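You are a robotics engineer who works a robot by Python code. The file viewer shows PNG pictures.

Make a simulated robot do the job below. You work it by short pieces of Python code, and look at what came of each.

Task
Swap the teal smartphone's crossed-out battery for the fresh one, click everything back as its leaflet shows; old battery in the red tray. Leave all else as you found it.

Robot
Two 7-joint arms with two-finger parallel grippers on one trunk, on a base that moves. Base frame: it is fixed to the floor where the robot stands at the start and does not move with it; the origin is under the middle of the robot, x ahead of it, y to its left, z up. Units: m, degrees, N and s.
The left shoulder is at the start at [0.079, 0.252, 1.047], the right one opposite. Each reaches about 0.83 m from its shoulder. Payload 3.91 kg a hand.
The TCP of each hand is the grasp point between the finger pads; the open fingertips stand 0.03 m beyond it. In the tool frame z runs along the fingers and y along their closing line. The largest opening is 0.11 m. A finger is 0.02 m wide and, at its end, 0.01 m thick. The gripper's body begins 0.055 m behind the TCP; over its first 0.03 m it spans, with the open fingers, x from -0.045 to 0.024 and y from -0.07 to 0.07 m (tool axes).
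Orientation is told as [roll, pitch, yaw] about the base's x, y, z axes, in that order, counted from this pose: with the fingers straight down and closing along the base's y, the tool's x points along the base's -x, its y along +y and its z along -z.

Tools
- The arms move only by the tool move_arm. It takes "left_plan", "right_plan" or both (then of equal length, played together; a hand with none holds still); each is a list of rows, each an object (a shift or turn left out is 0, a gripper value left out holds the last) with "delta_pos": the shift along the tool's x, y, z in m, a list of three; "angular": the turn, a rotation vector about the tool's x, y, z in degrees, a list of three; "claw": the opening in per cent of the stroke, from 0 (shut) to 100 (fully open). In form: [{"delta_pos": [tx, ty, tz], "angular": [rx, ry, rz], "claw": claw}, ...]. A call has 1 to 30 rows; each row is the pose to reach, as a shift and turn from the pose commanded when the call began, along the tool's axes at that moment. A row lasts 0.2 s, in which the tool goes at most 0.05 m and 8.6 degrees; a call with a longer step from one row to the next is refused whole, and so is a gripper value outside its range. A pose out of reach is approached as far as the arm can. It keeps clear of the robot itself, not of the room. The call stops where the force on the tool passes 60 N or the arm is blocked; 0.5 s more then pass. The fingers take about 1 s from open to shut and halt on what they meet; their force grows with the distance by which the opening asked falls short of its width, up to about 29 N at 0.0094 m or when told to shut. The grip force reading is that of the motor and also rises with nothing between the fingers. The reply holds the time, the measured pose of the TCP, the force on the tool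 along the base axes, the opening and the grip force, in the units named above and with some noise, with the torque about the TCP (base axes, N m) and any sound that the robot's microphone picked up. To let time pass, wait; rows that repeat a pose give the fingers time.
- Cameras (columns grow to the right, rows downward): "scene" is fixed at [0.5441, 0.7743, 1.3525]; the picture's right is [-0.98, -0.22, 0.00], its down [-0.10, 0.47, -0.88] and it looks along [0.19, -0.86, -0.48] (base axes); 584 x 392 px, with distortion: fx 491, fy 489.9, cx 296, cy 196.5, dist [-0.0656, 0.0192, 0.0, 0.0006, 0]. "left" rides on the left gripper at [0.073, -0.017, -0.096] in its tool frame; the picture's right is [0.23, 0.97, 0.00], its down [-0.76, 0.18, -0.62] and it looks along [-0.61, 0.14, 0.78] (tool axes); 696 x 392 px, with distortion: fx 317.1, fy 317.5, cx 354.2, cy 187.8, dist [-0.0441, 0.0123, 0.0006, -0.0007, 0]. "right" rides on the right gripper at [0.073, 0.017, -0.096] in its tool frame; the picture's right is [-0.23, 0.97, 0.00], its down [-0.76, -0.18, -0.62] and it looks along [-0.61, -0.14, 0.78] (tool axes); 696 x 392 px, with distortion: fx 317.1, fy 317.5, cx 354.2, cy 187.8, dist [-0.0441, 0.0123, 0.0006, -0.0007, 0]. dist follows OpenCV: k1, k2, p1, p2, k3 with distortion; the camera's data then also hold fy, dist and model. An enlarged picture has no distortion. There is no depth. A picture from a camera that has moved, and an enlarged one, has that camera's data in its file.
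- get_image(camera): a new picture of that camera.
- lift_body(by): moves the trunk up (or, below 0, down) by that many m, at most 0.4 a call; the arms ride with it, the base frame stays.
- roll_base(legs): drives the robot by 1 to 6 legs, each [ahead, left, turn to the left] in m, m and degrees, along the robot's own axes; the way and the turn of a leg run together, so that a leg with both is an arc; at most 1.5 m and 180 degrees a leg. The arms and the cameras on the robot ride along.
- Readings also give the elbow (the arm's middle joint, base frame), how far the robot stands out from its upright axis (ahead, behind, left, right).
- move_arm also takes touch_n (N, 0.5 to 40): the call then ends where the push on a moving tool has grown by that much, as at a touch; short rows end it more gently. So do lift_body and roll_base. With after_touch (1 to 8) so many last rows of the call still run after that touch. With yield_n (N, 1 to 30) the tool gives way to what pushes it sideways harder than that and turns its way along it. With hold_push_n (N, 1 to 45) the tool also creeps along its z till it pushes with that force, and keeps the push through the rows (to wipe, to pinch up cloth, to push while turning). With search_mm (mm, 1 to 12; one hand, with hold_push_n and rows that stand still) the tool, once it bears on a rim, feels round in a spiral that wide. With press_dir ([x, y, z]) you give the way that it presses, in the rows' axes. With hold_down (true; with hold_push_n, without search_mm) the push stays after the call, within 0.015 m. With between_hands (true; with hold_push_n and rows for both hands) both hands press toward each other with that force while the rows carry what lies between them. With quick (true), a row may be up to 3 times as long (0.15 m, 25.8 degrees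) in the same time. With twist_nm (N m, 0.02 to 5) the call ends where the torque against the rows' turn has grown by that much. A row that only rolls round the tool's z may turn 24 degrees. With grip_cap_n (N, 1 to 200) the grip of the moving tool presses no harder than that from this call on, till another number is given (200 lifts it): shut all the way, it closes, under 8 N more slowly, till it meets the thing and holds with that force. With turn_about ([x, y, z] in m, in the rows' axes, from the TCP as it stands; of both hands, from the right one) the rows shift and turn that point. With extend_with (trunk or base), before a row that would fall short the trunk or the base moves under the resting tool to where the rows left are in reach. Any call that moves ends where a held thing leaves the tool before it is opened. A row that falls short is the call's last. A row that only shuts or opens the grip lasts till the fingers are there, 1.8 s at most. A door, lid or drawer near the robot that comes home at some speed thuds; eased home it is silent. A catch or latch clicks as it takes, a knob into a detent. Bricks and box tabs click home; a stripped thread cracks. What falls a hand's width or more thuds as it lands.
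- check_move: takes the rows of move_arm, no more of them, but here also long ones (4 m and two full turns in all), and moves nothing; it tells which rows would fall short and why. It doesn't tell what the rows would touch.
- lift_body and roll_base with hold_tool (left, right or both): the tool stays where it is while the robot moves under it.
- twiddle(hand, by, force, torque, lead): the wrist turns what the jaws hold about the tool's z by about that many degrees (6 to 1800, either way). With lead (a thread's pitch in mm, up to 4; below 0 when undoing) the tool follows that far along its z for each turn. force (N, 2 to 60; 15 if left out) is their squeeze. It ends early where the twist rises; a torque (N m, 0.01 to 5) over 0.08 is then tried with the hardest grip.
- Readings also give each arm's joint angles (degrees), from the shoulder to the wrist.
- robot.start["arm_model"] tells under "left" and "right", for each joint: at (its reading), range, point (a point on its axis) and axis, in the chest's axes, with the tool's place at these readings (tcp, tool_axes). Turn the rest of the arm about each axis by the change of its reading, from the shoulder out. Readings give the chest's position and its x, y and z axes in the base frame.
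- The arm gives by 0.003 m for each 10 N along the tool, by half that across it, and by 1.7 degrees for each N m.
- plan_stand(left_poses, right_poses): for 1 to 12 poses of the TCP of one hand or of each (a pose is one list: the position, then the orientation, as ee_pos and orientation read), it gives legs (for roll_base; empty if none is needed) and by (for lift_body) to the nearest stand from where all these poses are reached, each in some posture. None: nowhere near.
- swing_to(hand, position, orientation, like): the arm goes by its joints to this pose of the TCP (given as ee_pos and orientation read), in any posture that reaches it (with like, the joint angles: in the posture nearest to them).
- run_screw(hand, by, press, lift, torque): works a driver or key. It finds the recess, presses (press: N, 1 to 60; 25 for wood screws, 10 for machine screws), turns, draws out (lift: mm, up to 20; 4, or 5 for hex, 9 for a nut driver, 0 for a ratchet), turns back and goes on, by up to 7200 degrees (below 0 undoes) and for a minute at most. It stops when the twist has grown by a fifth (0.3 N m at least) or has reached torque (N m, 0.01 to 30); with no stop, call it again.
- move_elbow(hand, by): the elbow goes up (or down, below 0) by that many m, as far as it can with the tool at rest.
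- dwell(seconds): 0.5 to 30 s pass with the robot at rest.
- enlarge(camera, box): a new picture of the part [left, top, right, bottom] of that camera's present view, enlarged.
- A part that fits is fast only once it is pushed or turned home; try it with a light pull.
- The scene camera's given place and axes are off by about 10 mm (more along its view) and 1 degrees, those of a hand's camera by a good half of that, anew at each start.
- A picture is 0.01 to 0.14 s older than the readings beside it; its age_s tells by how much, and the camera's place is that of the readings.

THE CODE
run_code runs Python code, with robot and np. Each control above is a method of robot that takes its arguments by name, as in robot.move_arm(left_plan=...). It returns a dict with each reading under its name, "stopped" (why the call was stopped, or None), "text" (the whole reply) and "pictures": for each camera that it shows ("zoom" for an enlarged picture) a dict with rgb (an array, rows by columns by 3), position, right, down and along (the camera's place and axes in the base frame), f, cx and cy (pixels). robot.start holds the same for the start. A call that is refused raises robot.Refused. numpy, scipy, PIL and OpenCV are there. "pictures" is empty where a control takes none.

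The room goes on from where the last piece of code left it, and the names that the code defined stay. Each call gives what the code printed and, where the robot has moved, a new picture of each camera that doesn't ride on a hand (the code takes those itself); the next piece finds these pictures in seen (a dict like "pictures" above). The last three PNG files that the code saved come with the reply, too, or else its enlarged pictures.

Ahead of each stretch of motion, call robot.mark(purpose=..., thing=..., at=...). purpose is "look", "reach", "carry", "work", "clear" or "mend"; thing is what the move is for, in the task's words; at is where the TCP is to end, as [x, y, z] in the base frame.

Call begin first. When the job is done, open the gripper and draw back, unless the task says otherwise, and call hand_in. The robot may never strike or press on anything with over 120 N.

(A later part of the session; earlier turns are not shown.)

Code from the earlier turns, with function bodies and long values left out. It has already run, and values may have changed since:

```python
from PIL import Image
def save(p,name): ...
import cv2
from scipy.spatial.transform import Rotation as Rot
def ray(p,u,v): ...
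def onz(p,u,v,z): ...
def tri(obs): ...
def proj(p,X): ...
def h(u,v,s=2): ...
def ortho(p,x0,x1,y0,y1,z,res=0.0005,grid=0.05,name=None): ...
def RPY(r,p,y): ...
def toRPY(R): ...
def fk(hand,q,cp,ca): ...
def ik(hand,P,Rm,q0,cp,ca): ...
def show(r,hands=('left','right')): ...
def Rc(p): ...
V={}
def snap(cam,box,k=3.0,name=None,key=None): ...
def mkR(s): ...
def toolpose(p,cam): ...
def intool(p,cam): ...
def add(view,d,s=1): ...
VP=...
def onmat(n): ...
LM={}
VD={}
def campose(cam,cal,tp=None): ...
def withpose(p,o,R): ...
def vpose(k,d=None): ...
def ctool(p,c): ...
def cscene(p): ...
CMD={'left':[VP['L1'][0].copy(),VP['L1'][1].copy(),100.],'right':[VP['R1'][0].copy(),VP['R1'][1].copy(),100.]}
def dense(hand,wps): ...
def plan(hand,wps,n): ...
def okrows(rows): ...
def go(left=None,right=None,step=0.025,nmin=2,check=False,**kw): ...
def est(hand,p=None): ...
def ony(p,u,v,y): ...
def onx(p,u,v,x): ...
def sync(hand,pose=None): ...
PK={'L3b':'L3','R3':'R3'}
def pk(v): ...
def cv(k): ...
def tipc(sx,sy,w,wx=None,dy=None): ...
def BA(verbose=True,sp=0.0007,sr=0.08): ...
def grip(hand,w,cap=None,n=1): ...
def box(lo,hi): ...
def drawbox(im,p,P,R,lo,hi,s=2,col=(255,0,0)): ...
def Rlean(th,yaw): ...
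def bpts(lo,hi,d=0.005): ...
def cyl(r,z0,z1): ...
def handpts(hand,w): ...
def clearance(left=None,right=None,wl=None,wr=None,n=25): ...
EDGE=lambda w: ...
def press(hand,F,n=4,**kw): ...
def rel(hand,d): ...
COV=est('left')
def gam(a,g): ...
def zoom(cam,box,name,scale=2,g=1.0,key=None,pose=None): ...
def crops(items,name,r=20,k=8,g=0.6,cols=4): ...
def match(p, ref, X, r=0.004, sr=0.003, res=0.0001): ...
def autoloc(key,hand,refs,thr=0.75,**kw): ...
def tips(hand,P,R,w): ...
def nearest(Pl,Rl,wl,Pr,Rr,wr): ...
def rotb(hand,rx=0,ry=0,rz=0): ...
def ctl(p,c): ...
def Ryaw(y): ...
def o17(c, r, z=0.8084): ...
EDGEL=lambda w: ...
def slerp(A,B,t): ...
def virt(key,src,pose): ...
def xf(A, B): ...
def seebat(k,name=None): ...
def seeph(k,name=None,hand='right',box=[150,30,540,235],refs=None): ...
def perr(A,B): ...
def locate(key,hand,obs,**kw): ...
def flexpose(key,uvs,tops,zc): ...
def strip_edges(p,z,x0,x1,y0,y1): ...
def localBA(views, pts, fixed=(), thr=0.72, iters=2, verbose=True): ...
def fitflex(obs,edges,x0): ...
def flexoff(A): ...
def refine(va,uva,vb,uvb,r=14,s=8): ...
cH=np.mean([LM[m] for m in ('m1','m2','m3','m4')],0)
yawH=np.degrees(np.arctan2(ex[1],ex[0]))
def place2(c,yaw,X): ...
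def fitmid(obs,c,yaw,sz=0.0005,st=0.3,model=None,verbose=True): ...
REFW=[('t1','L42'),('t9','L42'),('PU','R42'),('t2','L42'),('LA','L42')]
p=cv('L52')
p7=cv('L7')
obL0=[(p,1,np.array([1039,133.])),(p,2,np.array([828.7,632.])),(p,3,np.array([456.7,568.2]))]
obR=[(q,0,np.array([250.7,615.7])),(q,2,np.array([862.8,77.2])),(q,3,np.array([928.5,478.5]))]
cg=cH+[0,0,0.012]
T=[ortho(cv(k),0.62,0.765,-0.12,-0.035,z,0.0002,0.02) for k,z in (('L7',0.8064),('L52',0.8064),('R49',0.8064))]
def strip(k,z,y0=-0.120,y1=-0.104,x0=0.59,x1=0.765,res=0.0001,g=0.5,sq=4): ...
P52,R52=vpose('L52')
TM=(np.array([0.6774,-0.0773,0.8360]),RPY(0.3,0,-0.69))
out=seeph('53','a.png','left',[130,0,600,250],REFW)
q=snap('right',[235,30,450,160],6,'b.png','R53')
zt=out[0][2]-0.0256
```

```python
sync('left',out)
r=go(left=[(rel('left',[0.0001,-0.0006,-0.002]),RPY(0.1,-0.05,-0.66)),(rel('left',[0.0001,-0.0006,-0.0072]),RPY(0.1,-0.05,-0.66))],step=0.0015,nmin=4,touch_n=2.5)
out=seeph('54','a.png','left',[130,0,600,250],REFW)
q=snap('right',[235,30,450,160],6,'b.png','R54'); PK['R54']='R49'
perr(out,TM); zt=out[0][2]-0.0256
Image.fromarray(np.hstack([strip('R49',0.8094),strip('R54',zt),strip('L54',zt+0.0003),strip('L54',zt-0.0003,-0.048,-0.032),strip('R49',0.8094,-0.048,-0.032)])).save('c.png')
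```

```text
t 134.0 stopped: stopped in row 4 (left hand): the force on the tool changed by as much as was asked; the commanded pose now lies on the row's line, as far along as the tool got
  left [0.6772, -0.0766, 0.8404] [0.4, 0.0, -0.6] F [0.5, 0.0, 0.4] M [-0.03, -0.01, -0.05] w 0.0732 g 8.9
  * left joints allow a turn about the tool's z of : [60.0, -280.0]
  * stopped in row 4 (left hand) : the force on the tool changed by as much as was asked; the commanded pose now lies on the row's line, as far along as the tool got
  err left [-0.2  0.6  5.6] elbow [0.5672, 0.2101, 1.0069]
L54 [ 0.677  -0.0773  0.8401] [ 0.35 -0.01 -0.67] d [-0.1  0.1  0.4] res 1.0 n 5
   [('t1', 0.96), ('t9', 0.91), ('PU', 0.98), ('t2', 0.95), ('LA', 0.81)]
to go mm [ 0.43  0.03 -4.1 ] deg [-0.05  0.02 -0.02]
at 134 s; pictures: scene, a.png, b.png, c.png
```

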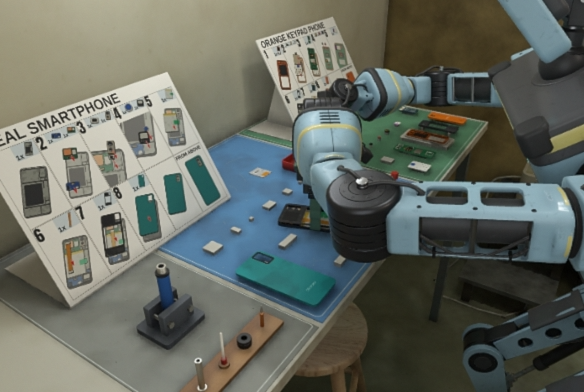

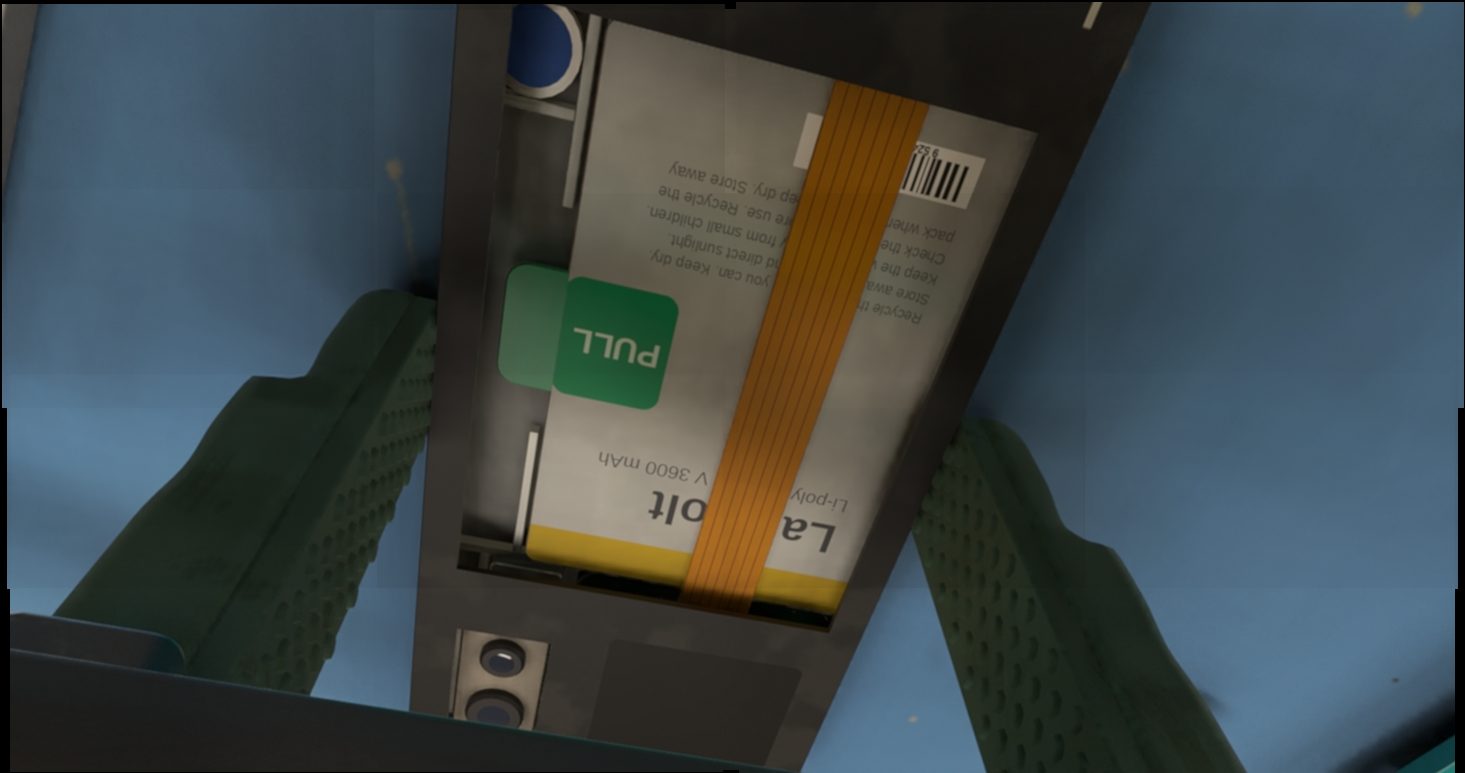

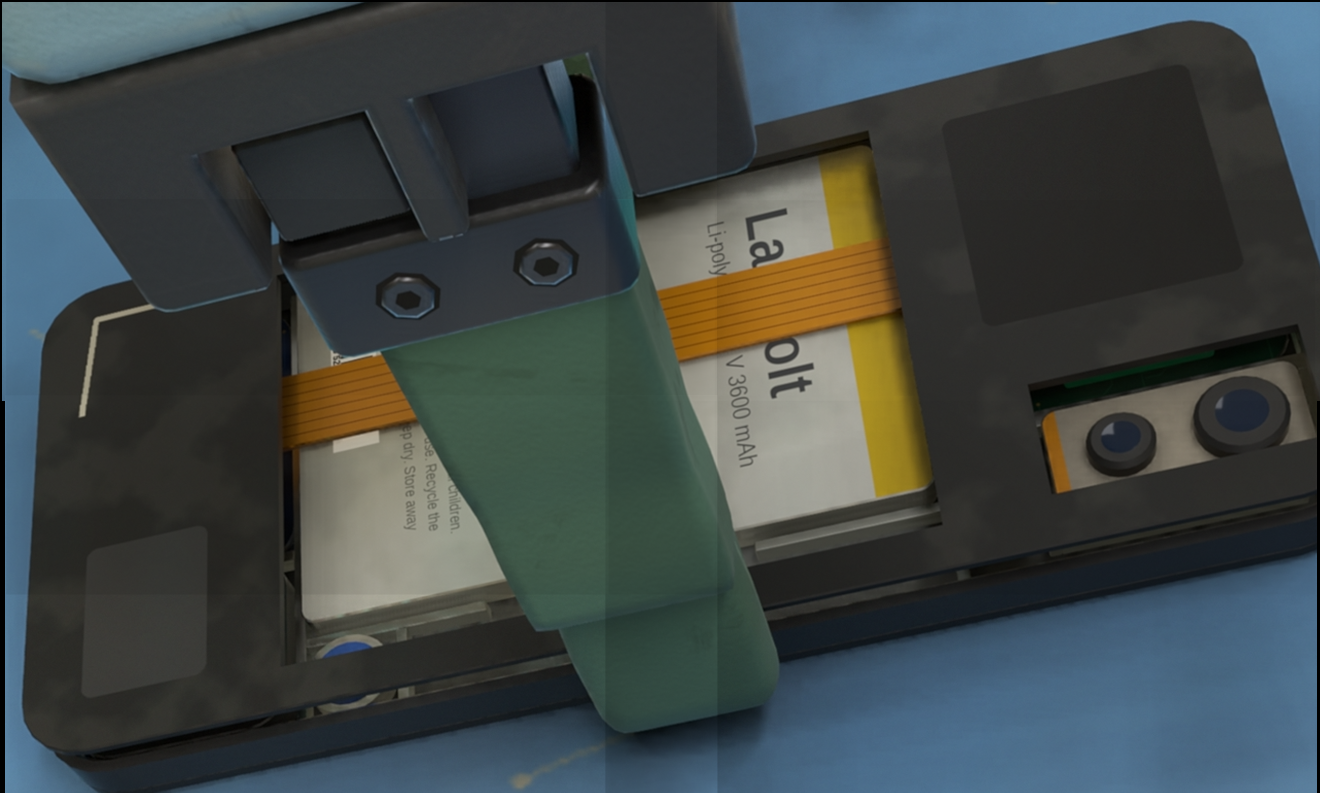

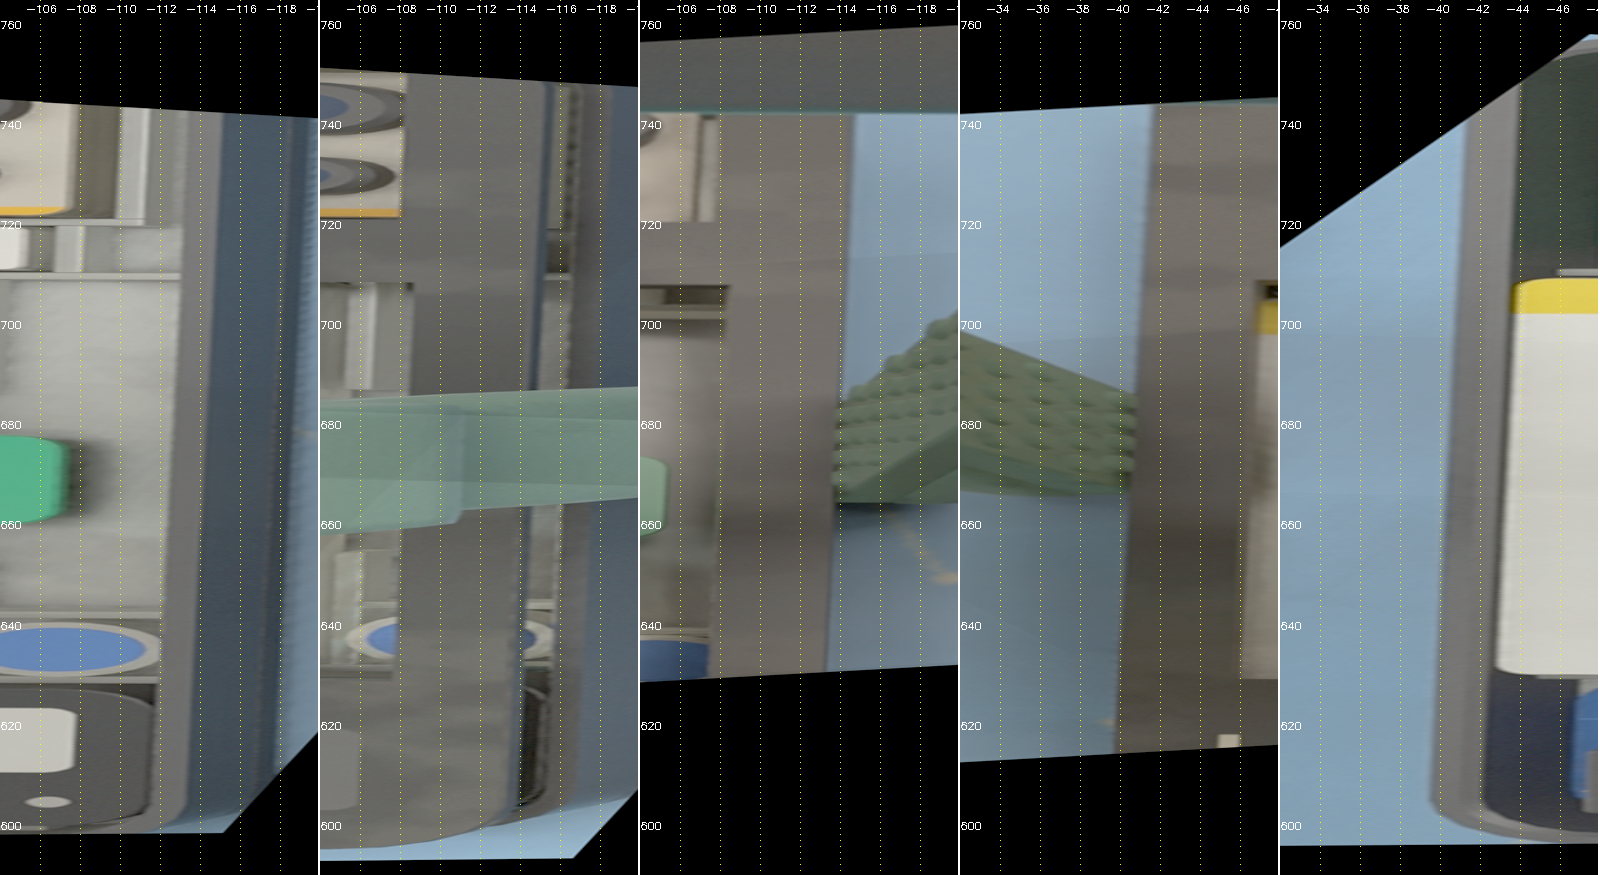

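```python
snap('right',[360,50,470,125],6,None,'R54b'); PK['R54b']='R49'
def og(k,z,x0=0.715,x1=0.762,y0=-0.118,y1=-0.086,res=0.00008,g=0.55,st=0.002):
    im=gam(ortho(cv(k),x0,x1,y0,y1,z,res,0),g).copy()
    for y in np.arange(np.ceil(y0/st)*st,y1,st):
        c=min(int(round((y1-y)/res)),im.shape[1]-1); im[::5,c]=(255,255,0)
        if round(y/st)%2==0: cv2.putText(im,'%d'%round(y*1000),(c-14,12),0,0.35,(255,255,255),1)
    for x in np.arange(np.ceil(x0/st)*st,x1,st):
        r_=min(int(round((x1-x)/res)),im.shape[0]-1); im[r_,::5]=(255,255,0); cv2.putText(im,'%d'%round(x*1000),(0,r_+4),0,0.35,(255,255,255),1)
    cv2.putText(im,'%s %.4f'%(k,z),(60,30),0,0.5,(255,0,0),1); im[:,-2:]=255; return im
Image.fromarray(np.hstack([og('R54b',0.8147),og('R54b',0.8095),og('L7',0.8104),og('L54',0.8147)])).save('a.png')
kw=dict(x0=0.590,x1=0.635,y0=-0.118,y1=-0.086)
Image.fromarray(np.hstack([og('R54',0.8147,**kw),og('R52',0.8094,**kw),og('R54',0.8094,**kw)])).save('b.png')
```

```text
at 134 s; pictures: a.png, b.png
```

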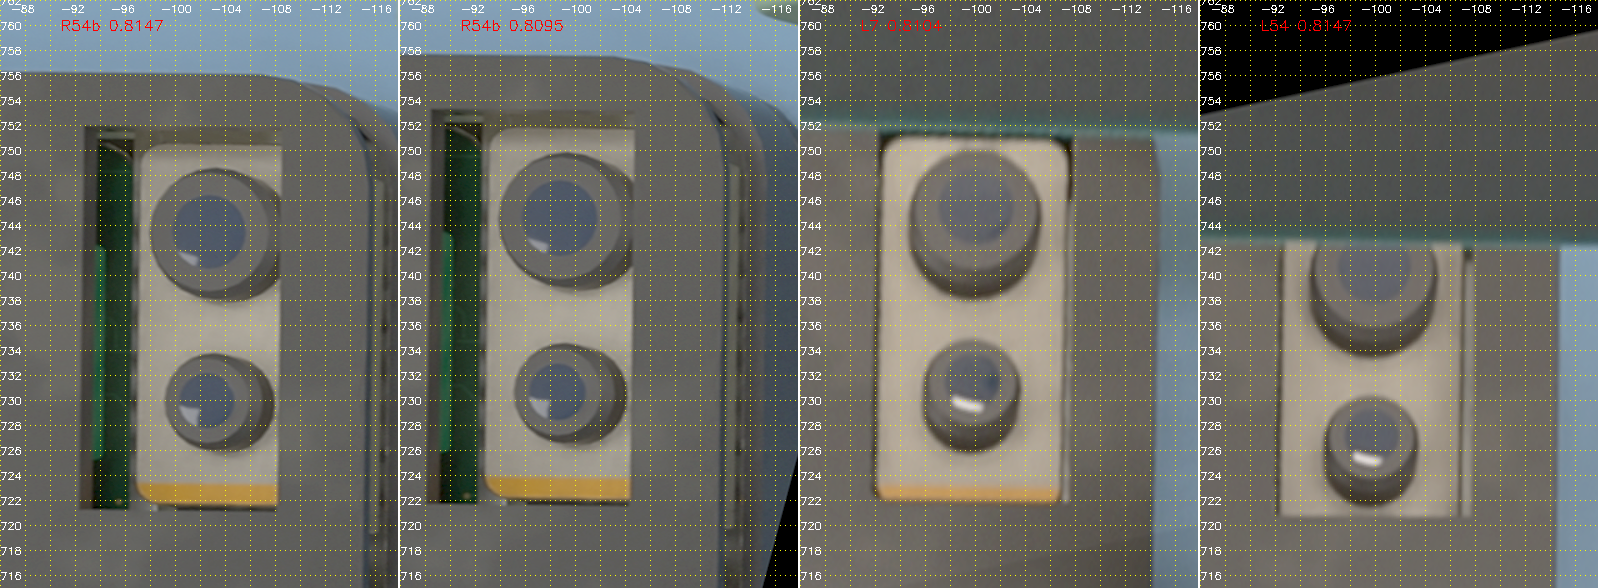

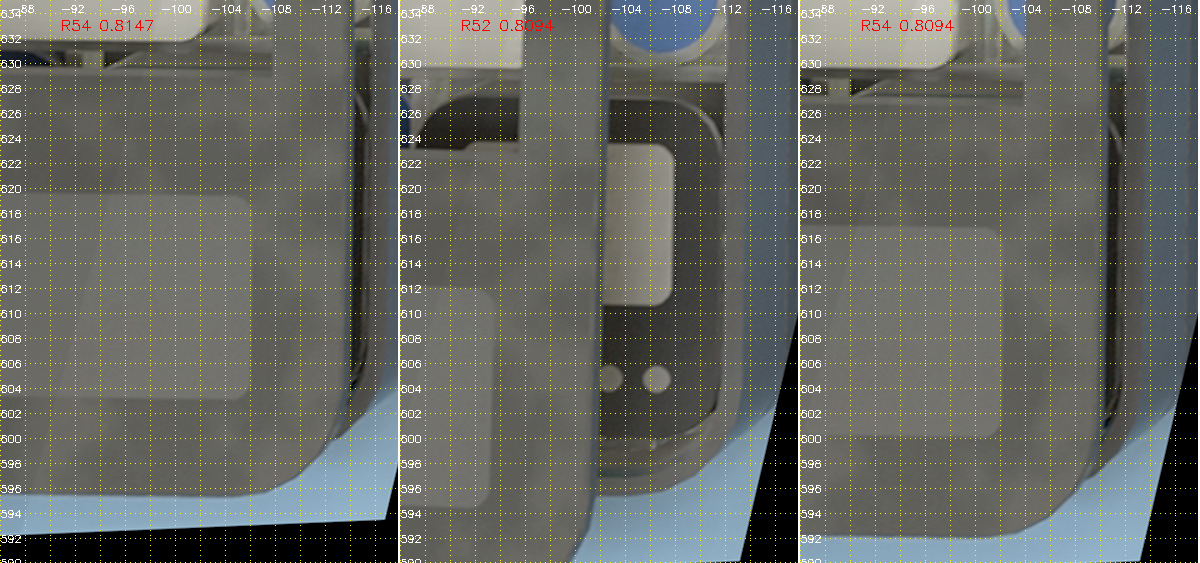

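```python
r=grip('left',0.080)
out=seeph('55','a.png','left',[130,0,600,250],REFW)
q=snap('right',[235,30,470,160],6,'b.png','R55'); PK['R55']='R49'
Image.fromarray(np.hstack([strip('R49',0.8094),strip('R55',0.8104),strip('L55',0.8104),strip('L55',0.8104,-0.048,-0.032),strip('R49',0.8094,-0.048,-0.032)])).save('c.png')
```

```text
t 134.5 stopped: None
  left [0.6769, -0.0758, 0.8394] [0.4, 0.0, -0.6] F [0.0, 0.5, 0.3] M [-0.02, -0.03, 0.0] w 0.0796 g 0.2
  * left_mean force : [0.3, -0.12, 0.03]
  * right_mean force : [0.22, -0.13, 0.18]
  * left joints allow a turn about the tool's z of : [60.0, -280.0]
L55 [ 0.6768 -0.0764  0.8401] [ 0.42 -0.02 -0.69] d [-0.1  0.2  0.7] res 1.1 n 5
   [('t1', 0.95), ('t9', 0.93), ('PU', 0.99), ('t2', 0.95), ('LA', 0.84)]
at 135 s; pictures: scene, a.png, b.png, c.png
```

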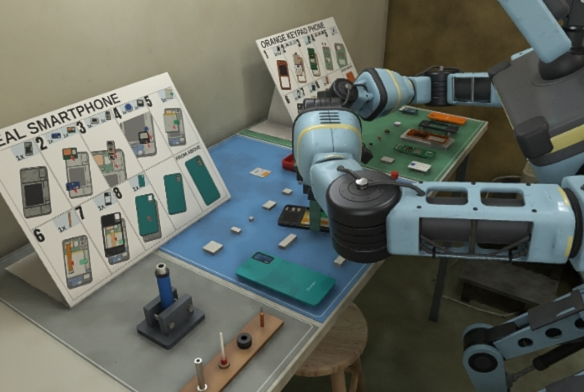

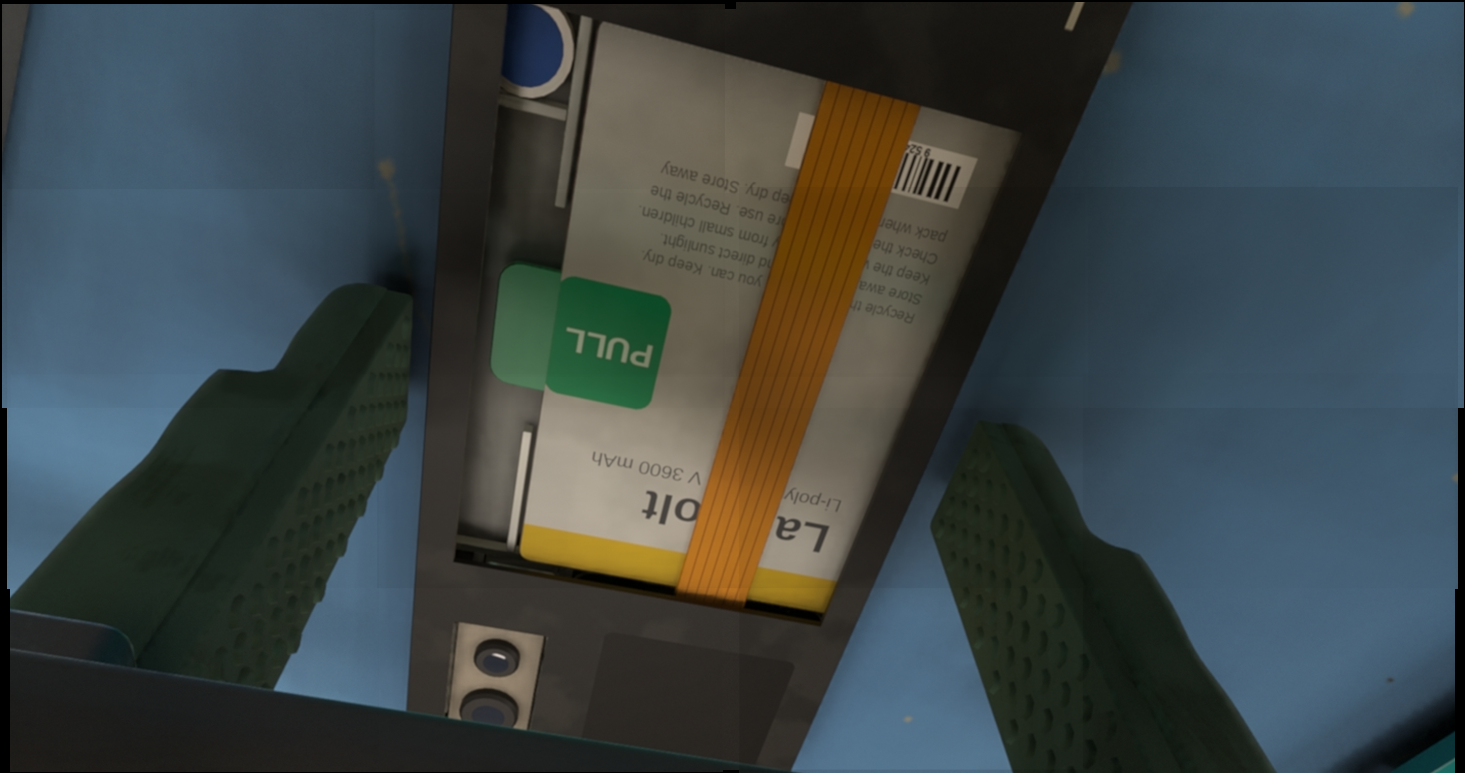

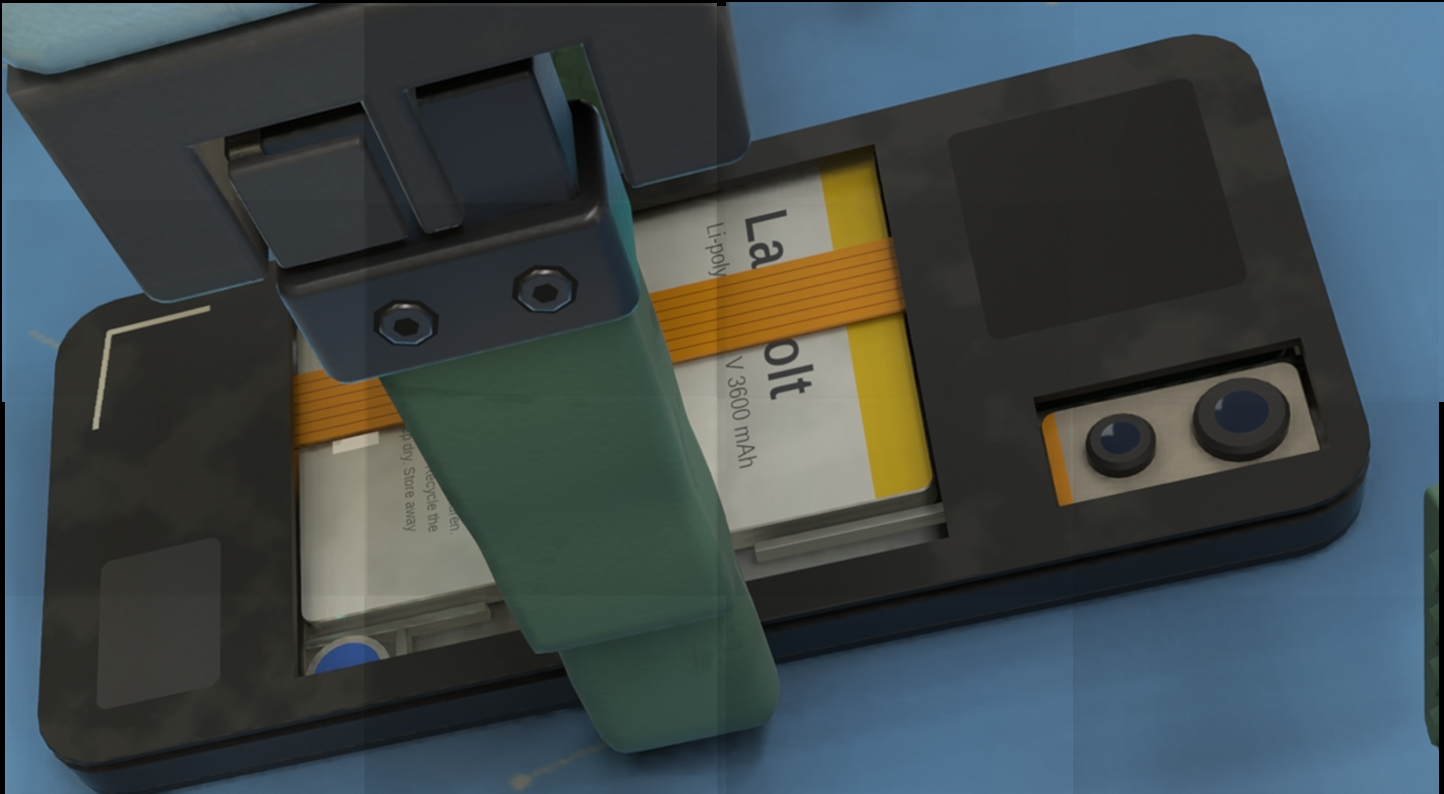

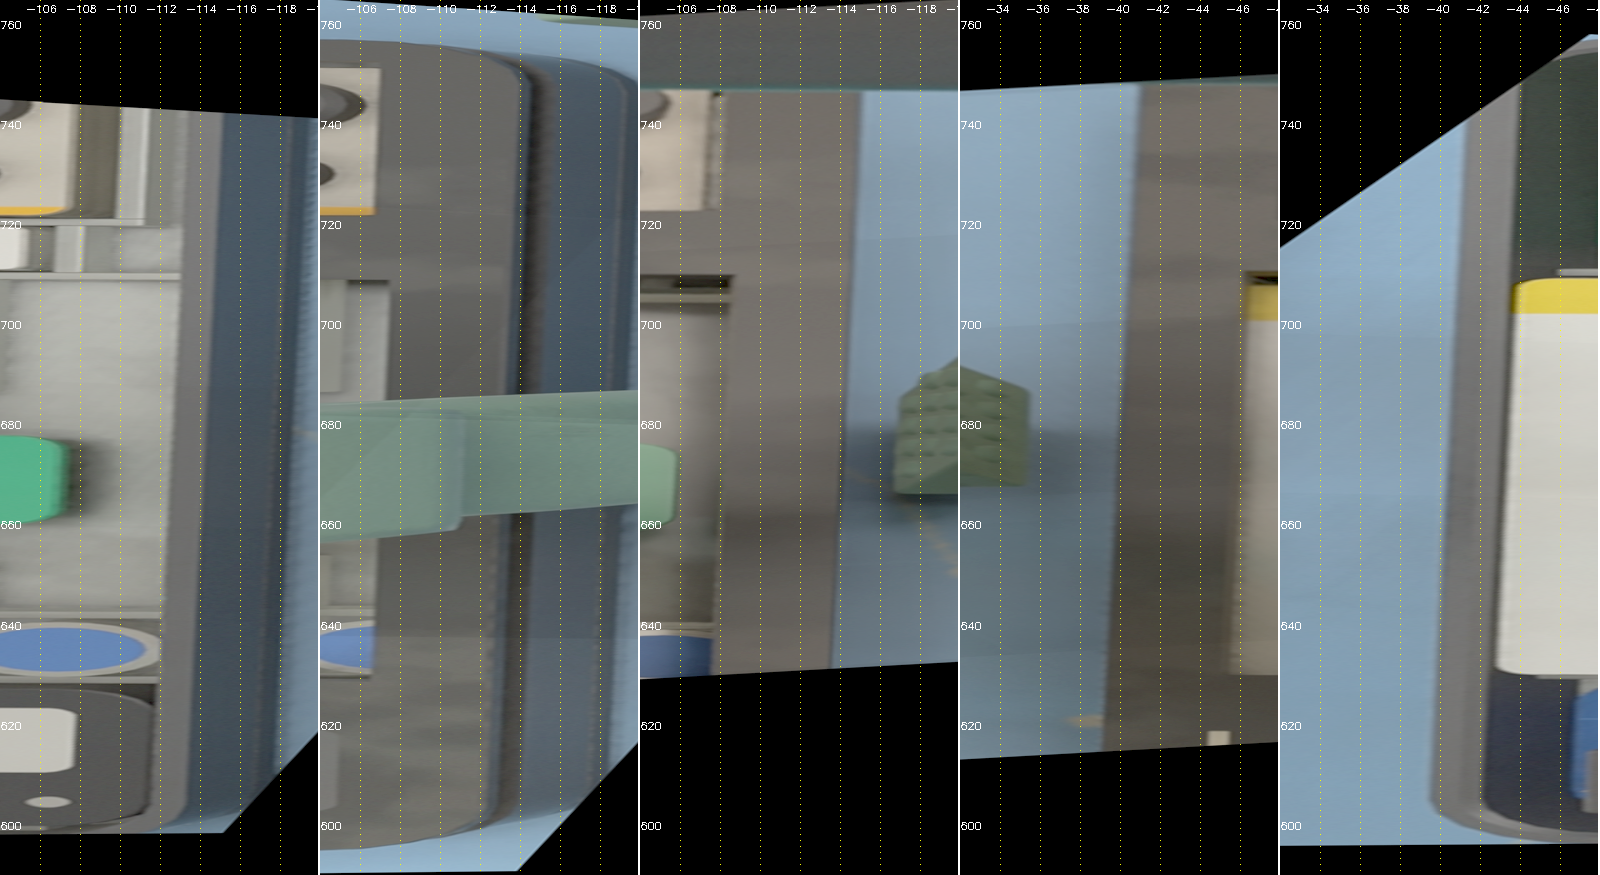

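```python
robot.mark(purpose='work',thing='mid frame',at=[0.6765,-0.0772,0.8404])
sync('left',out); P0,Rr,_=CMD['left']; Rt=RPY(0.1,0,-0.7)
rows=[]
for dz,w,u in [(0.0035,0.080,0.2),(0.0062,0.078,0.5),(0.0072,0.058,0.8),(0.0066,0.058,1),(0.0052,0.058,1),(0.0036,0.058,1)]:
    rows.append({'delta_pos':[float(a) for a in Rr.T@np.array([-0.0004*u,-0.0006*u,dz])],'angular':[float(a) for a in Rot.from_matrix(Rr.T@Rt).as_rotvec(degrees=True)*u],'claw':w/0.11*100})
r=robot.move_arm(left_plan=rows,touch_n=3,grip_cap_n=200); show(r,['left']); CMD['left']=[P0+[-0.0004,-0.0006,0.0036],Rt,0.058/0.11*100]
out=seeph('56','a.png','left',[130,0,600,250],REFW)
q=snap('right',[235,30,470,160],6,'b.png','R56'); PK['R56']='R49'
print(tips('left',*out,0.058))
```

```text
t 136.1 stopped: None
  left [0.6773, -0.0764, 0.8436] [0.1, 0.1, -0.6] F [-0.7, 0.2, 0.6] M [-0.01, 0.0, -0.03] w 0.0581 g 0.0
  * left joints allow a turn about the tool's z of : [60.0, -280.0]
L56 [ 0.6772 -0.077   0.8438] [ 0.04  0.05 -0.65] d [-0.   0.6  0.1] res 0.9 n 5
   [('t1', 0.96), ('t9', 0.92), ('PU', 0.99), ('t2', 0.95), ('LA', 0.83)]
[np.float64(11.93), np.float64(11.91), np.float64(11.97), np.float64(11.96)]
at 136 s; pictures: scene, a.png, b.png
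```

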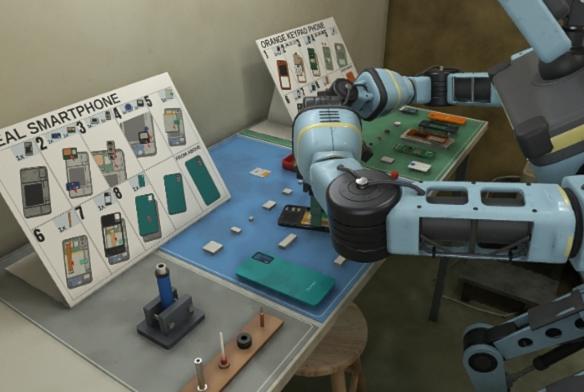

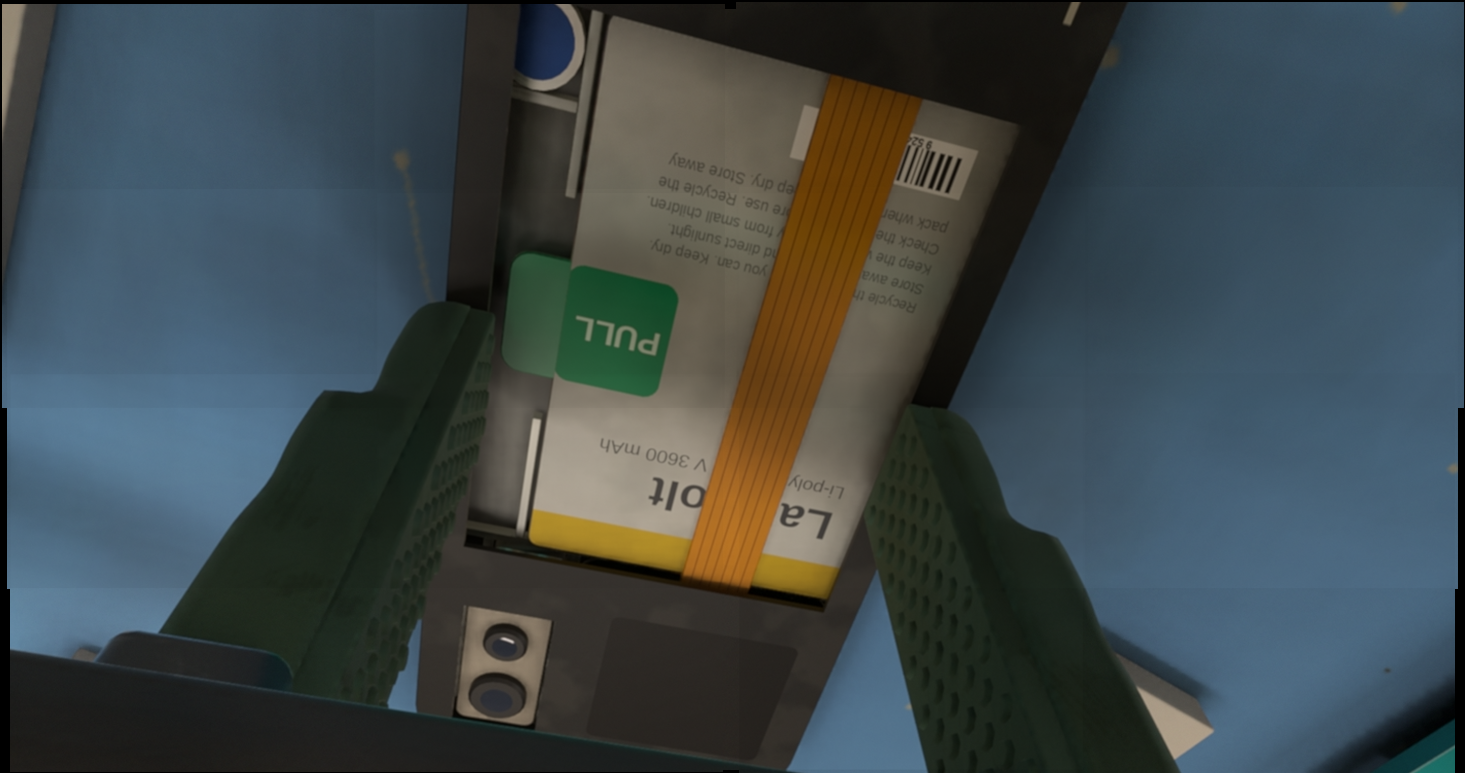

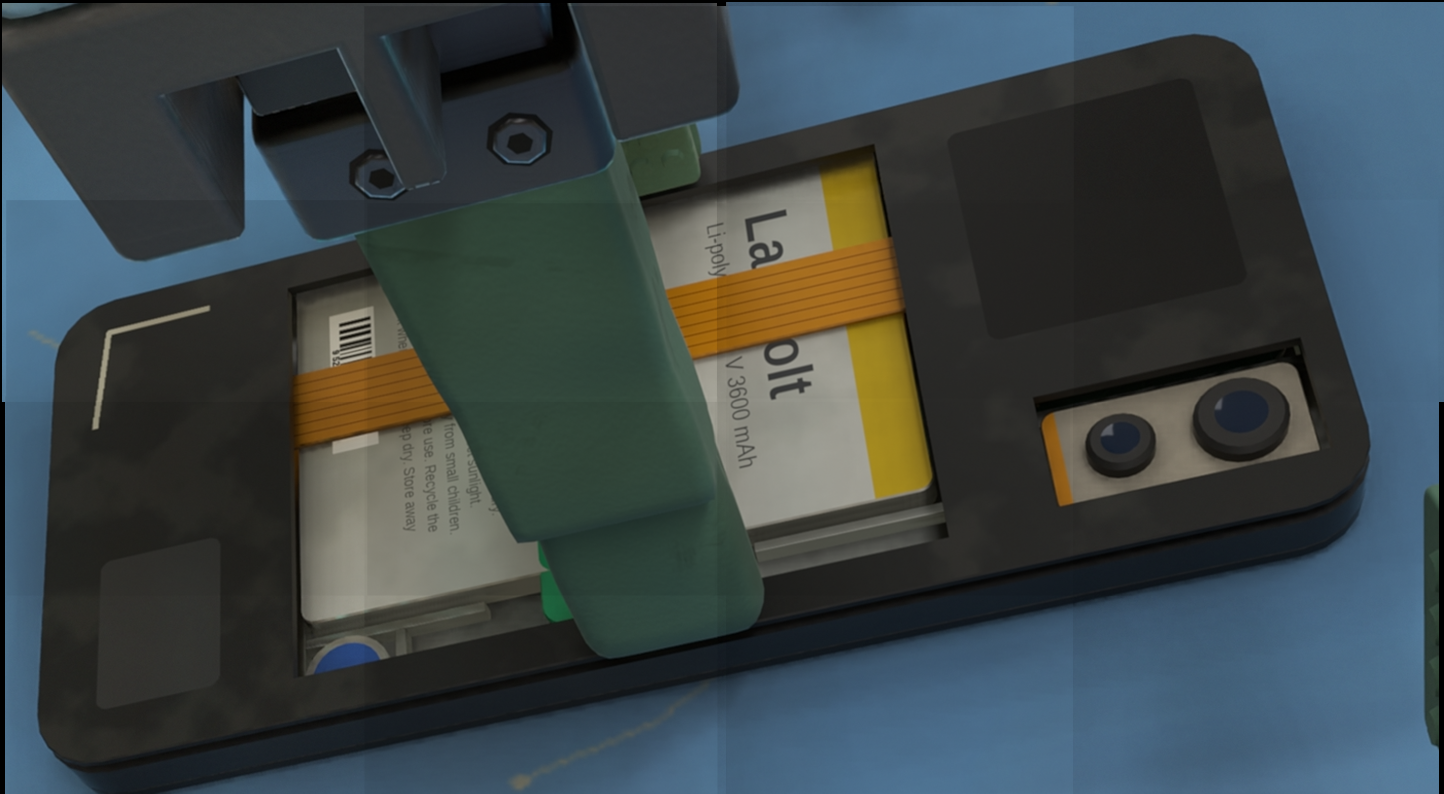

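```python
r=press('left',20,n=4); print(r['text'][:600])
out=seeph('57','a.png','left',[130,0,600,250],REFW)
q=snap('right',[235,30,470,160],6,'b.png','R57'); PK['R57']='R49'
print(tips('left',*out,0.058))
Image.fromarray(np.hstack([strip('R49',0.8094),strip('R57',0.8104),strip('L57',0.8104),strip('L57',0.8104,-0.048,-0.032),strip('R57',0.8104,-0.048,-0.032)])).save('c.png')
```

```text
t 137.0 stopped: None
  left [0.6774, -0.0772, 0.84] [0.0, -0.4, -0.7] F [-0.1, 1.8, 20.3] M [0.08, 0.1, -0.02] w 0.0581 g 0.0
  right [0.6841, -0.1912, 0.8851] [-0.5, 62.1, -91.5] F [1.1, 0.7, 0.5] M [0.02, 0.02, 0.02] w 0.1098 g 0.1
  * left_mean force : [-1.02, 1.45, 11.82]
  * right_mean force : [0.11, 0.0, -0.15]
  * left joints allow a turn about the tool's z of : [60.0, -280.0]
  * heard : snap
time: 137.0
left_ee_pos: [0.6774, -0.0772, 0.84]
left_orientation: [0.0, -0.4, -0.7]
left_contact_force: [-0.1, 1.8, 20.3]
left_mean force: [-1.02, 1.45, 11.82]
left_moment: [0.08, 0.1, -0.02]
left_width: 0.0581
left_finger_force: 0.0
left_joint angles: [115.6, 5.0, -82.8, 81.0, -98.7, 95.1, -105.6]
left_elbow: [0.5709, 0.2121, 1.0063]
right_ee_pos: [0.6841, -0.1912, 0.8851]
right_orientation: [-0.5, 62.1, -91.5]
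right_contact_force: [1.1, 0.7, 0.5]
right_mean force: [0.11, 0.0, -0.15]
right_moment: [0.02, 0.02, 0.02]
right_width: 0.1098
right_finger_force: 0.1
right_joint angles: [95.6, 54.1,
L57 [ 0.6763 -0.0774  0.8406] [-0.02 -0.35 -0.73] d [-0.7  0.8  0.4] res 1.0 n 5
   [('t1', 0.96), ('t9', 0.93), ('PU', 0.98), ('t2', 0.95), ('LA', 0.85)]
[np.float64(8.66), np.float64(8.78), np.float64(8.64), np.float64(8.76)]
at 137 s; pictures: scene, a.png, b.png, c.png
```

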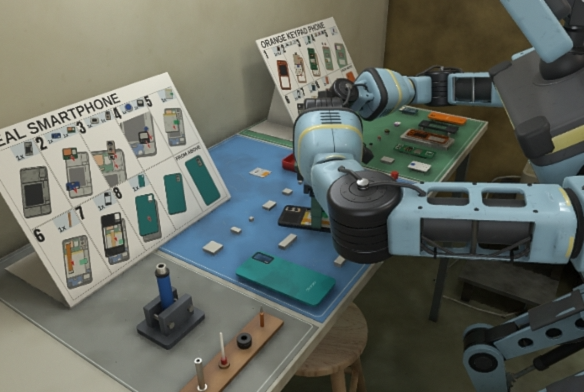

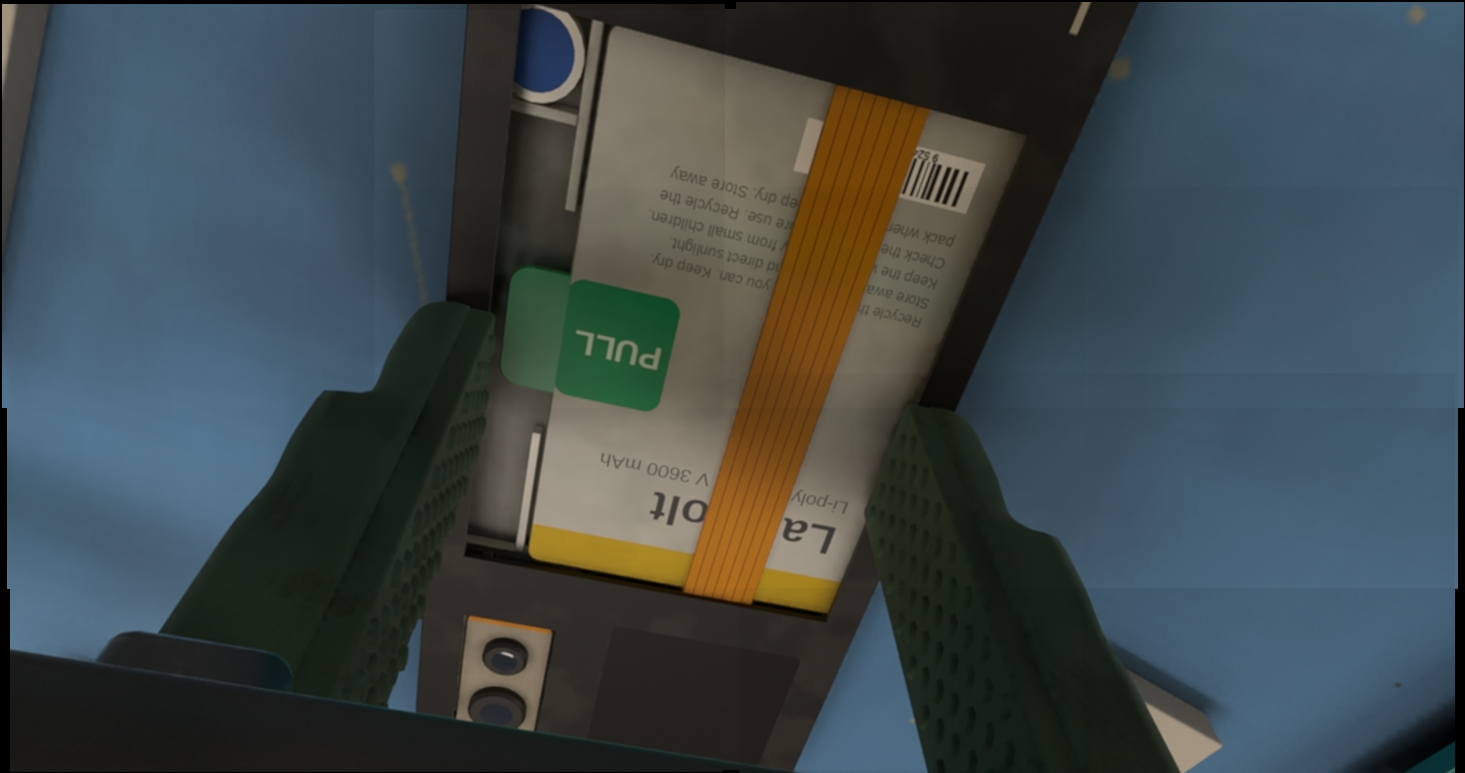

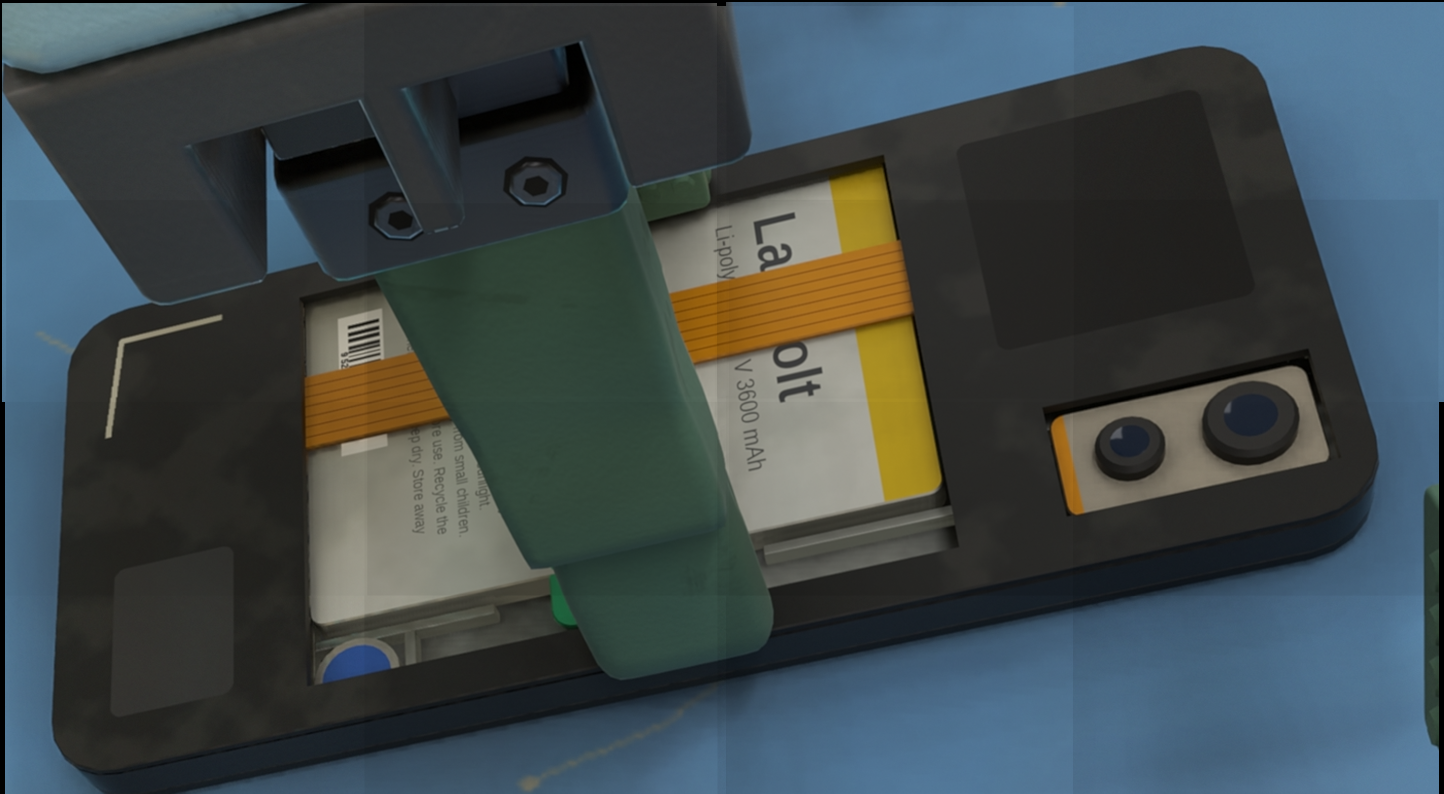

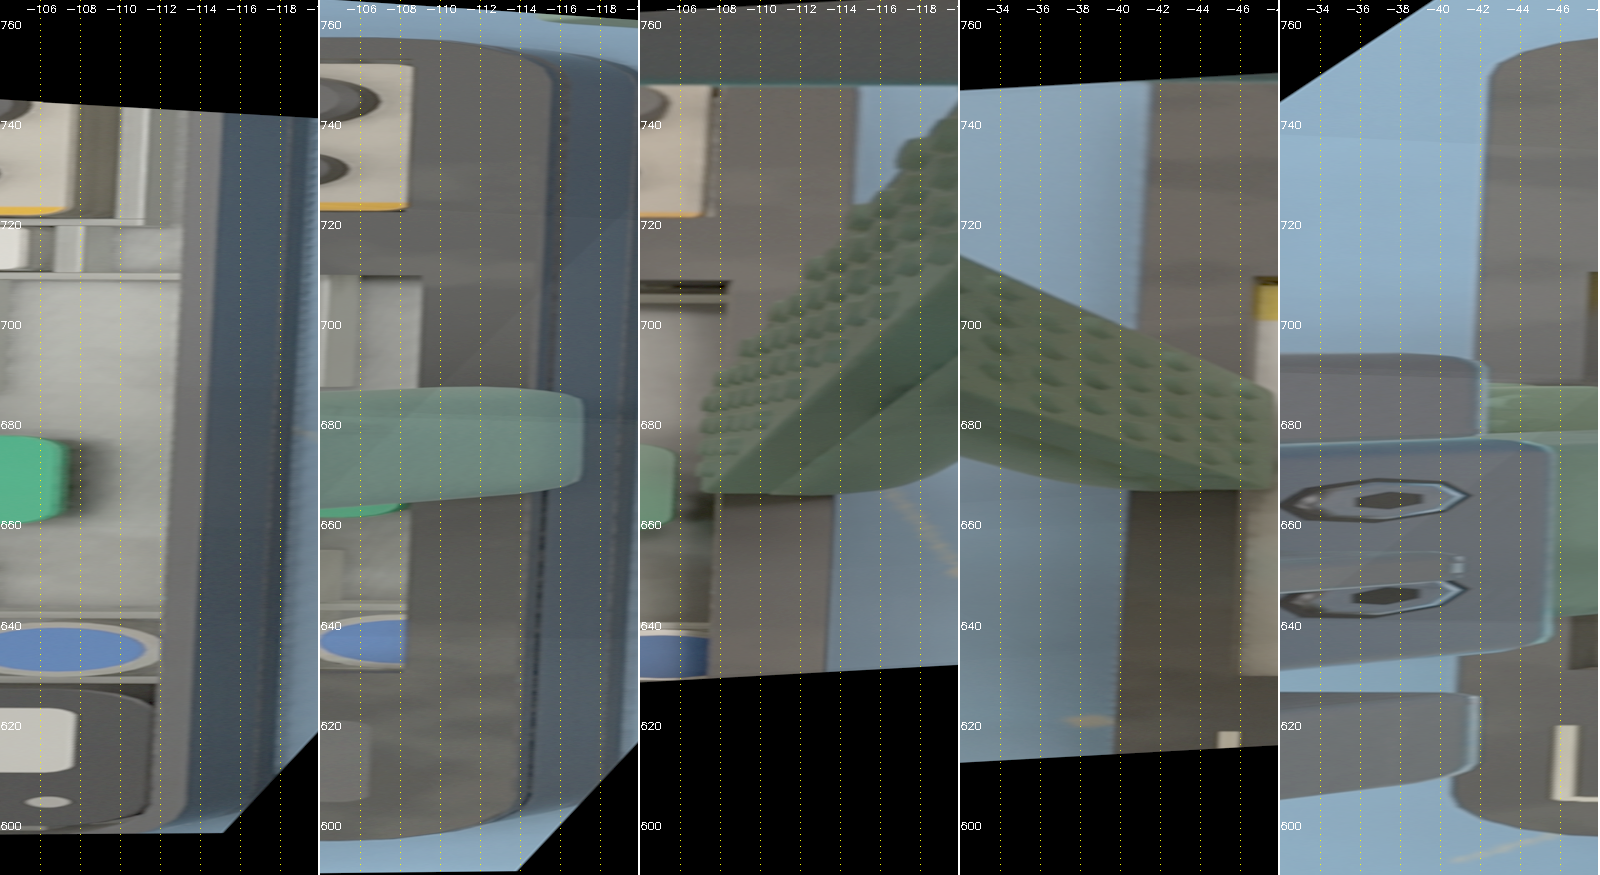

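```python
CMD['left'][0]=np.array([0.6765,-0.0772,0.8404-0.0095]); CMD['left'][1]=RPY(0.05,0.0,-0.68)
RC=RPY(0,0,-18.9); GC=COV[0].copy()
robot.mark(purpose='reach',thing='back cover',at=[float(a) for a in GC])
W=[(np.array([0.6765,-0.0772,0.848]),None,0.058),(np.array([0.680,-0.045,0.868]),slerp(CMD['left'][1],RC,0.18),0.066),(GC+[-0.003,-0.022,0.024],slerp(CMD['left'][1],RC,0.95),0.088),(GC+[0,0,0.009],RC,0.088)]
clearance(left=W); go(left=W,step=0.022,check=True)
r=go(left=W,step=0.022)
p=snap('left',[130,0,600,250],3,'a.png','L58'); VP['L58']=est('left',p); print(VP['L58'][0],toRPY(VP['L58'][1]))
Image.fromarray(gam(V['LC']['rgb'],0.8)).save('b.png'); Image.fromarray(gam(V['L3b']['rgb'],0.8)).save('c.png')
print([(k,vpose(pk(k))[0].round(4),toRPY(vpose(pk(k))[1]).round(2),k in VD,V[k]['rgb'].shape) for k in ['L2','L3','L3b','L4','L5','LC'] if pk(k) in VP])
```

```text
gap mm [ 33  36  41  48  58  68  75  83  91  99 107 116 125 134 143 152 161 170 178 187 195 203 211 218 225] 
low L 0.8009 low R 0.8621
11 every row is in reach
t 139.7 stopped: None
  left [0.7019, 0.1219, 0.8502] [0.0, 0.2, -18.6] F [0.0, -0.5, 0.6] M [-0.04, -0.01, 0.01] w 0.088 g 0.0
  * left joints allow a turn about the tool's z of : [30.0, -310.0]
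  err left [ 0.2 -1.9  0.1] elbow [0.5257, 0.3742, 1.0114]
[0.7018 0.1209 0.8503] [  0.0166   0.1827 -18.6833]
[('L2', array([ 0.6786, -0.0841,  0.8787]), array([-0.2 ,  0.19, -1.1 ]), True, (530, 1315, 3)), ('L3', array([ 0.6765, -0.0761,  0.8341]), array([-0.1 , -0.11, -1.09]), True, (769, 1212, 3)), ('L3b', array([ 0.6765, -0.0761,  0.8341]), array([-0.1 , -0.11, -1.09]), False, (390, 696, 3)), ('L4', array([ 0.6782, -0.0771,  0.8377]), array([ 0.4 , -0.  , -1.11]), False, (512, 805, 3)), ('L5', array([ 0.6782, -0.0769,  0.8374]), array([ 0.41, -0.01, -1.11]), True, (769, 1212, 3))]
at 140 s; pictures: scene, a.png, b.png, c.png
```

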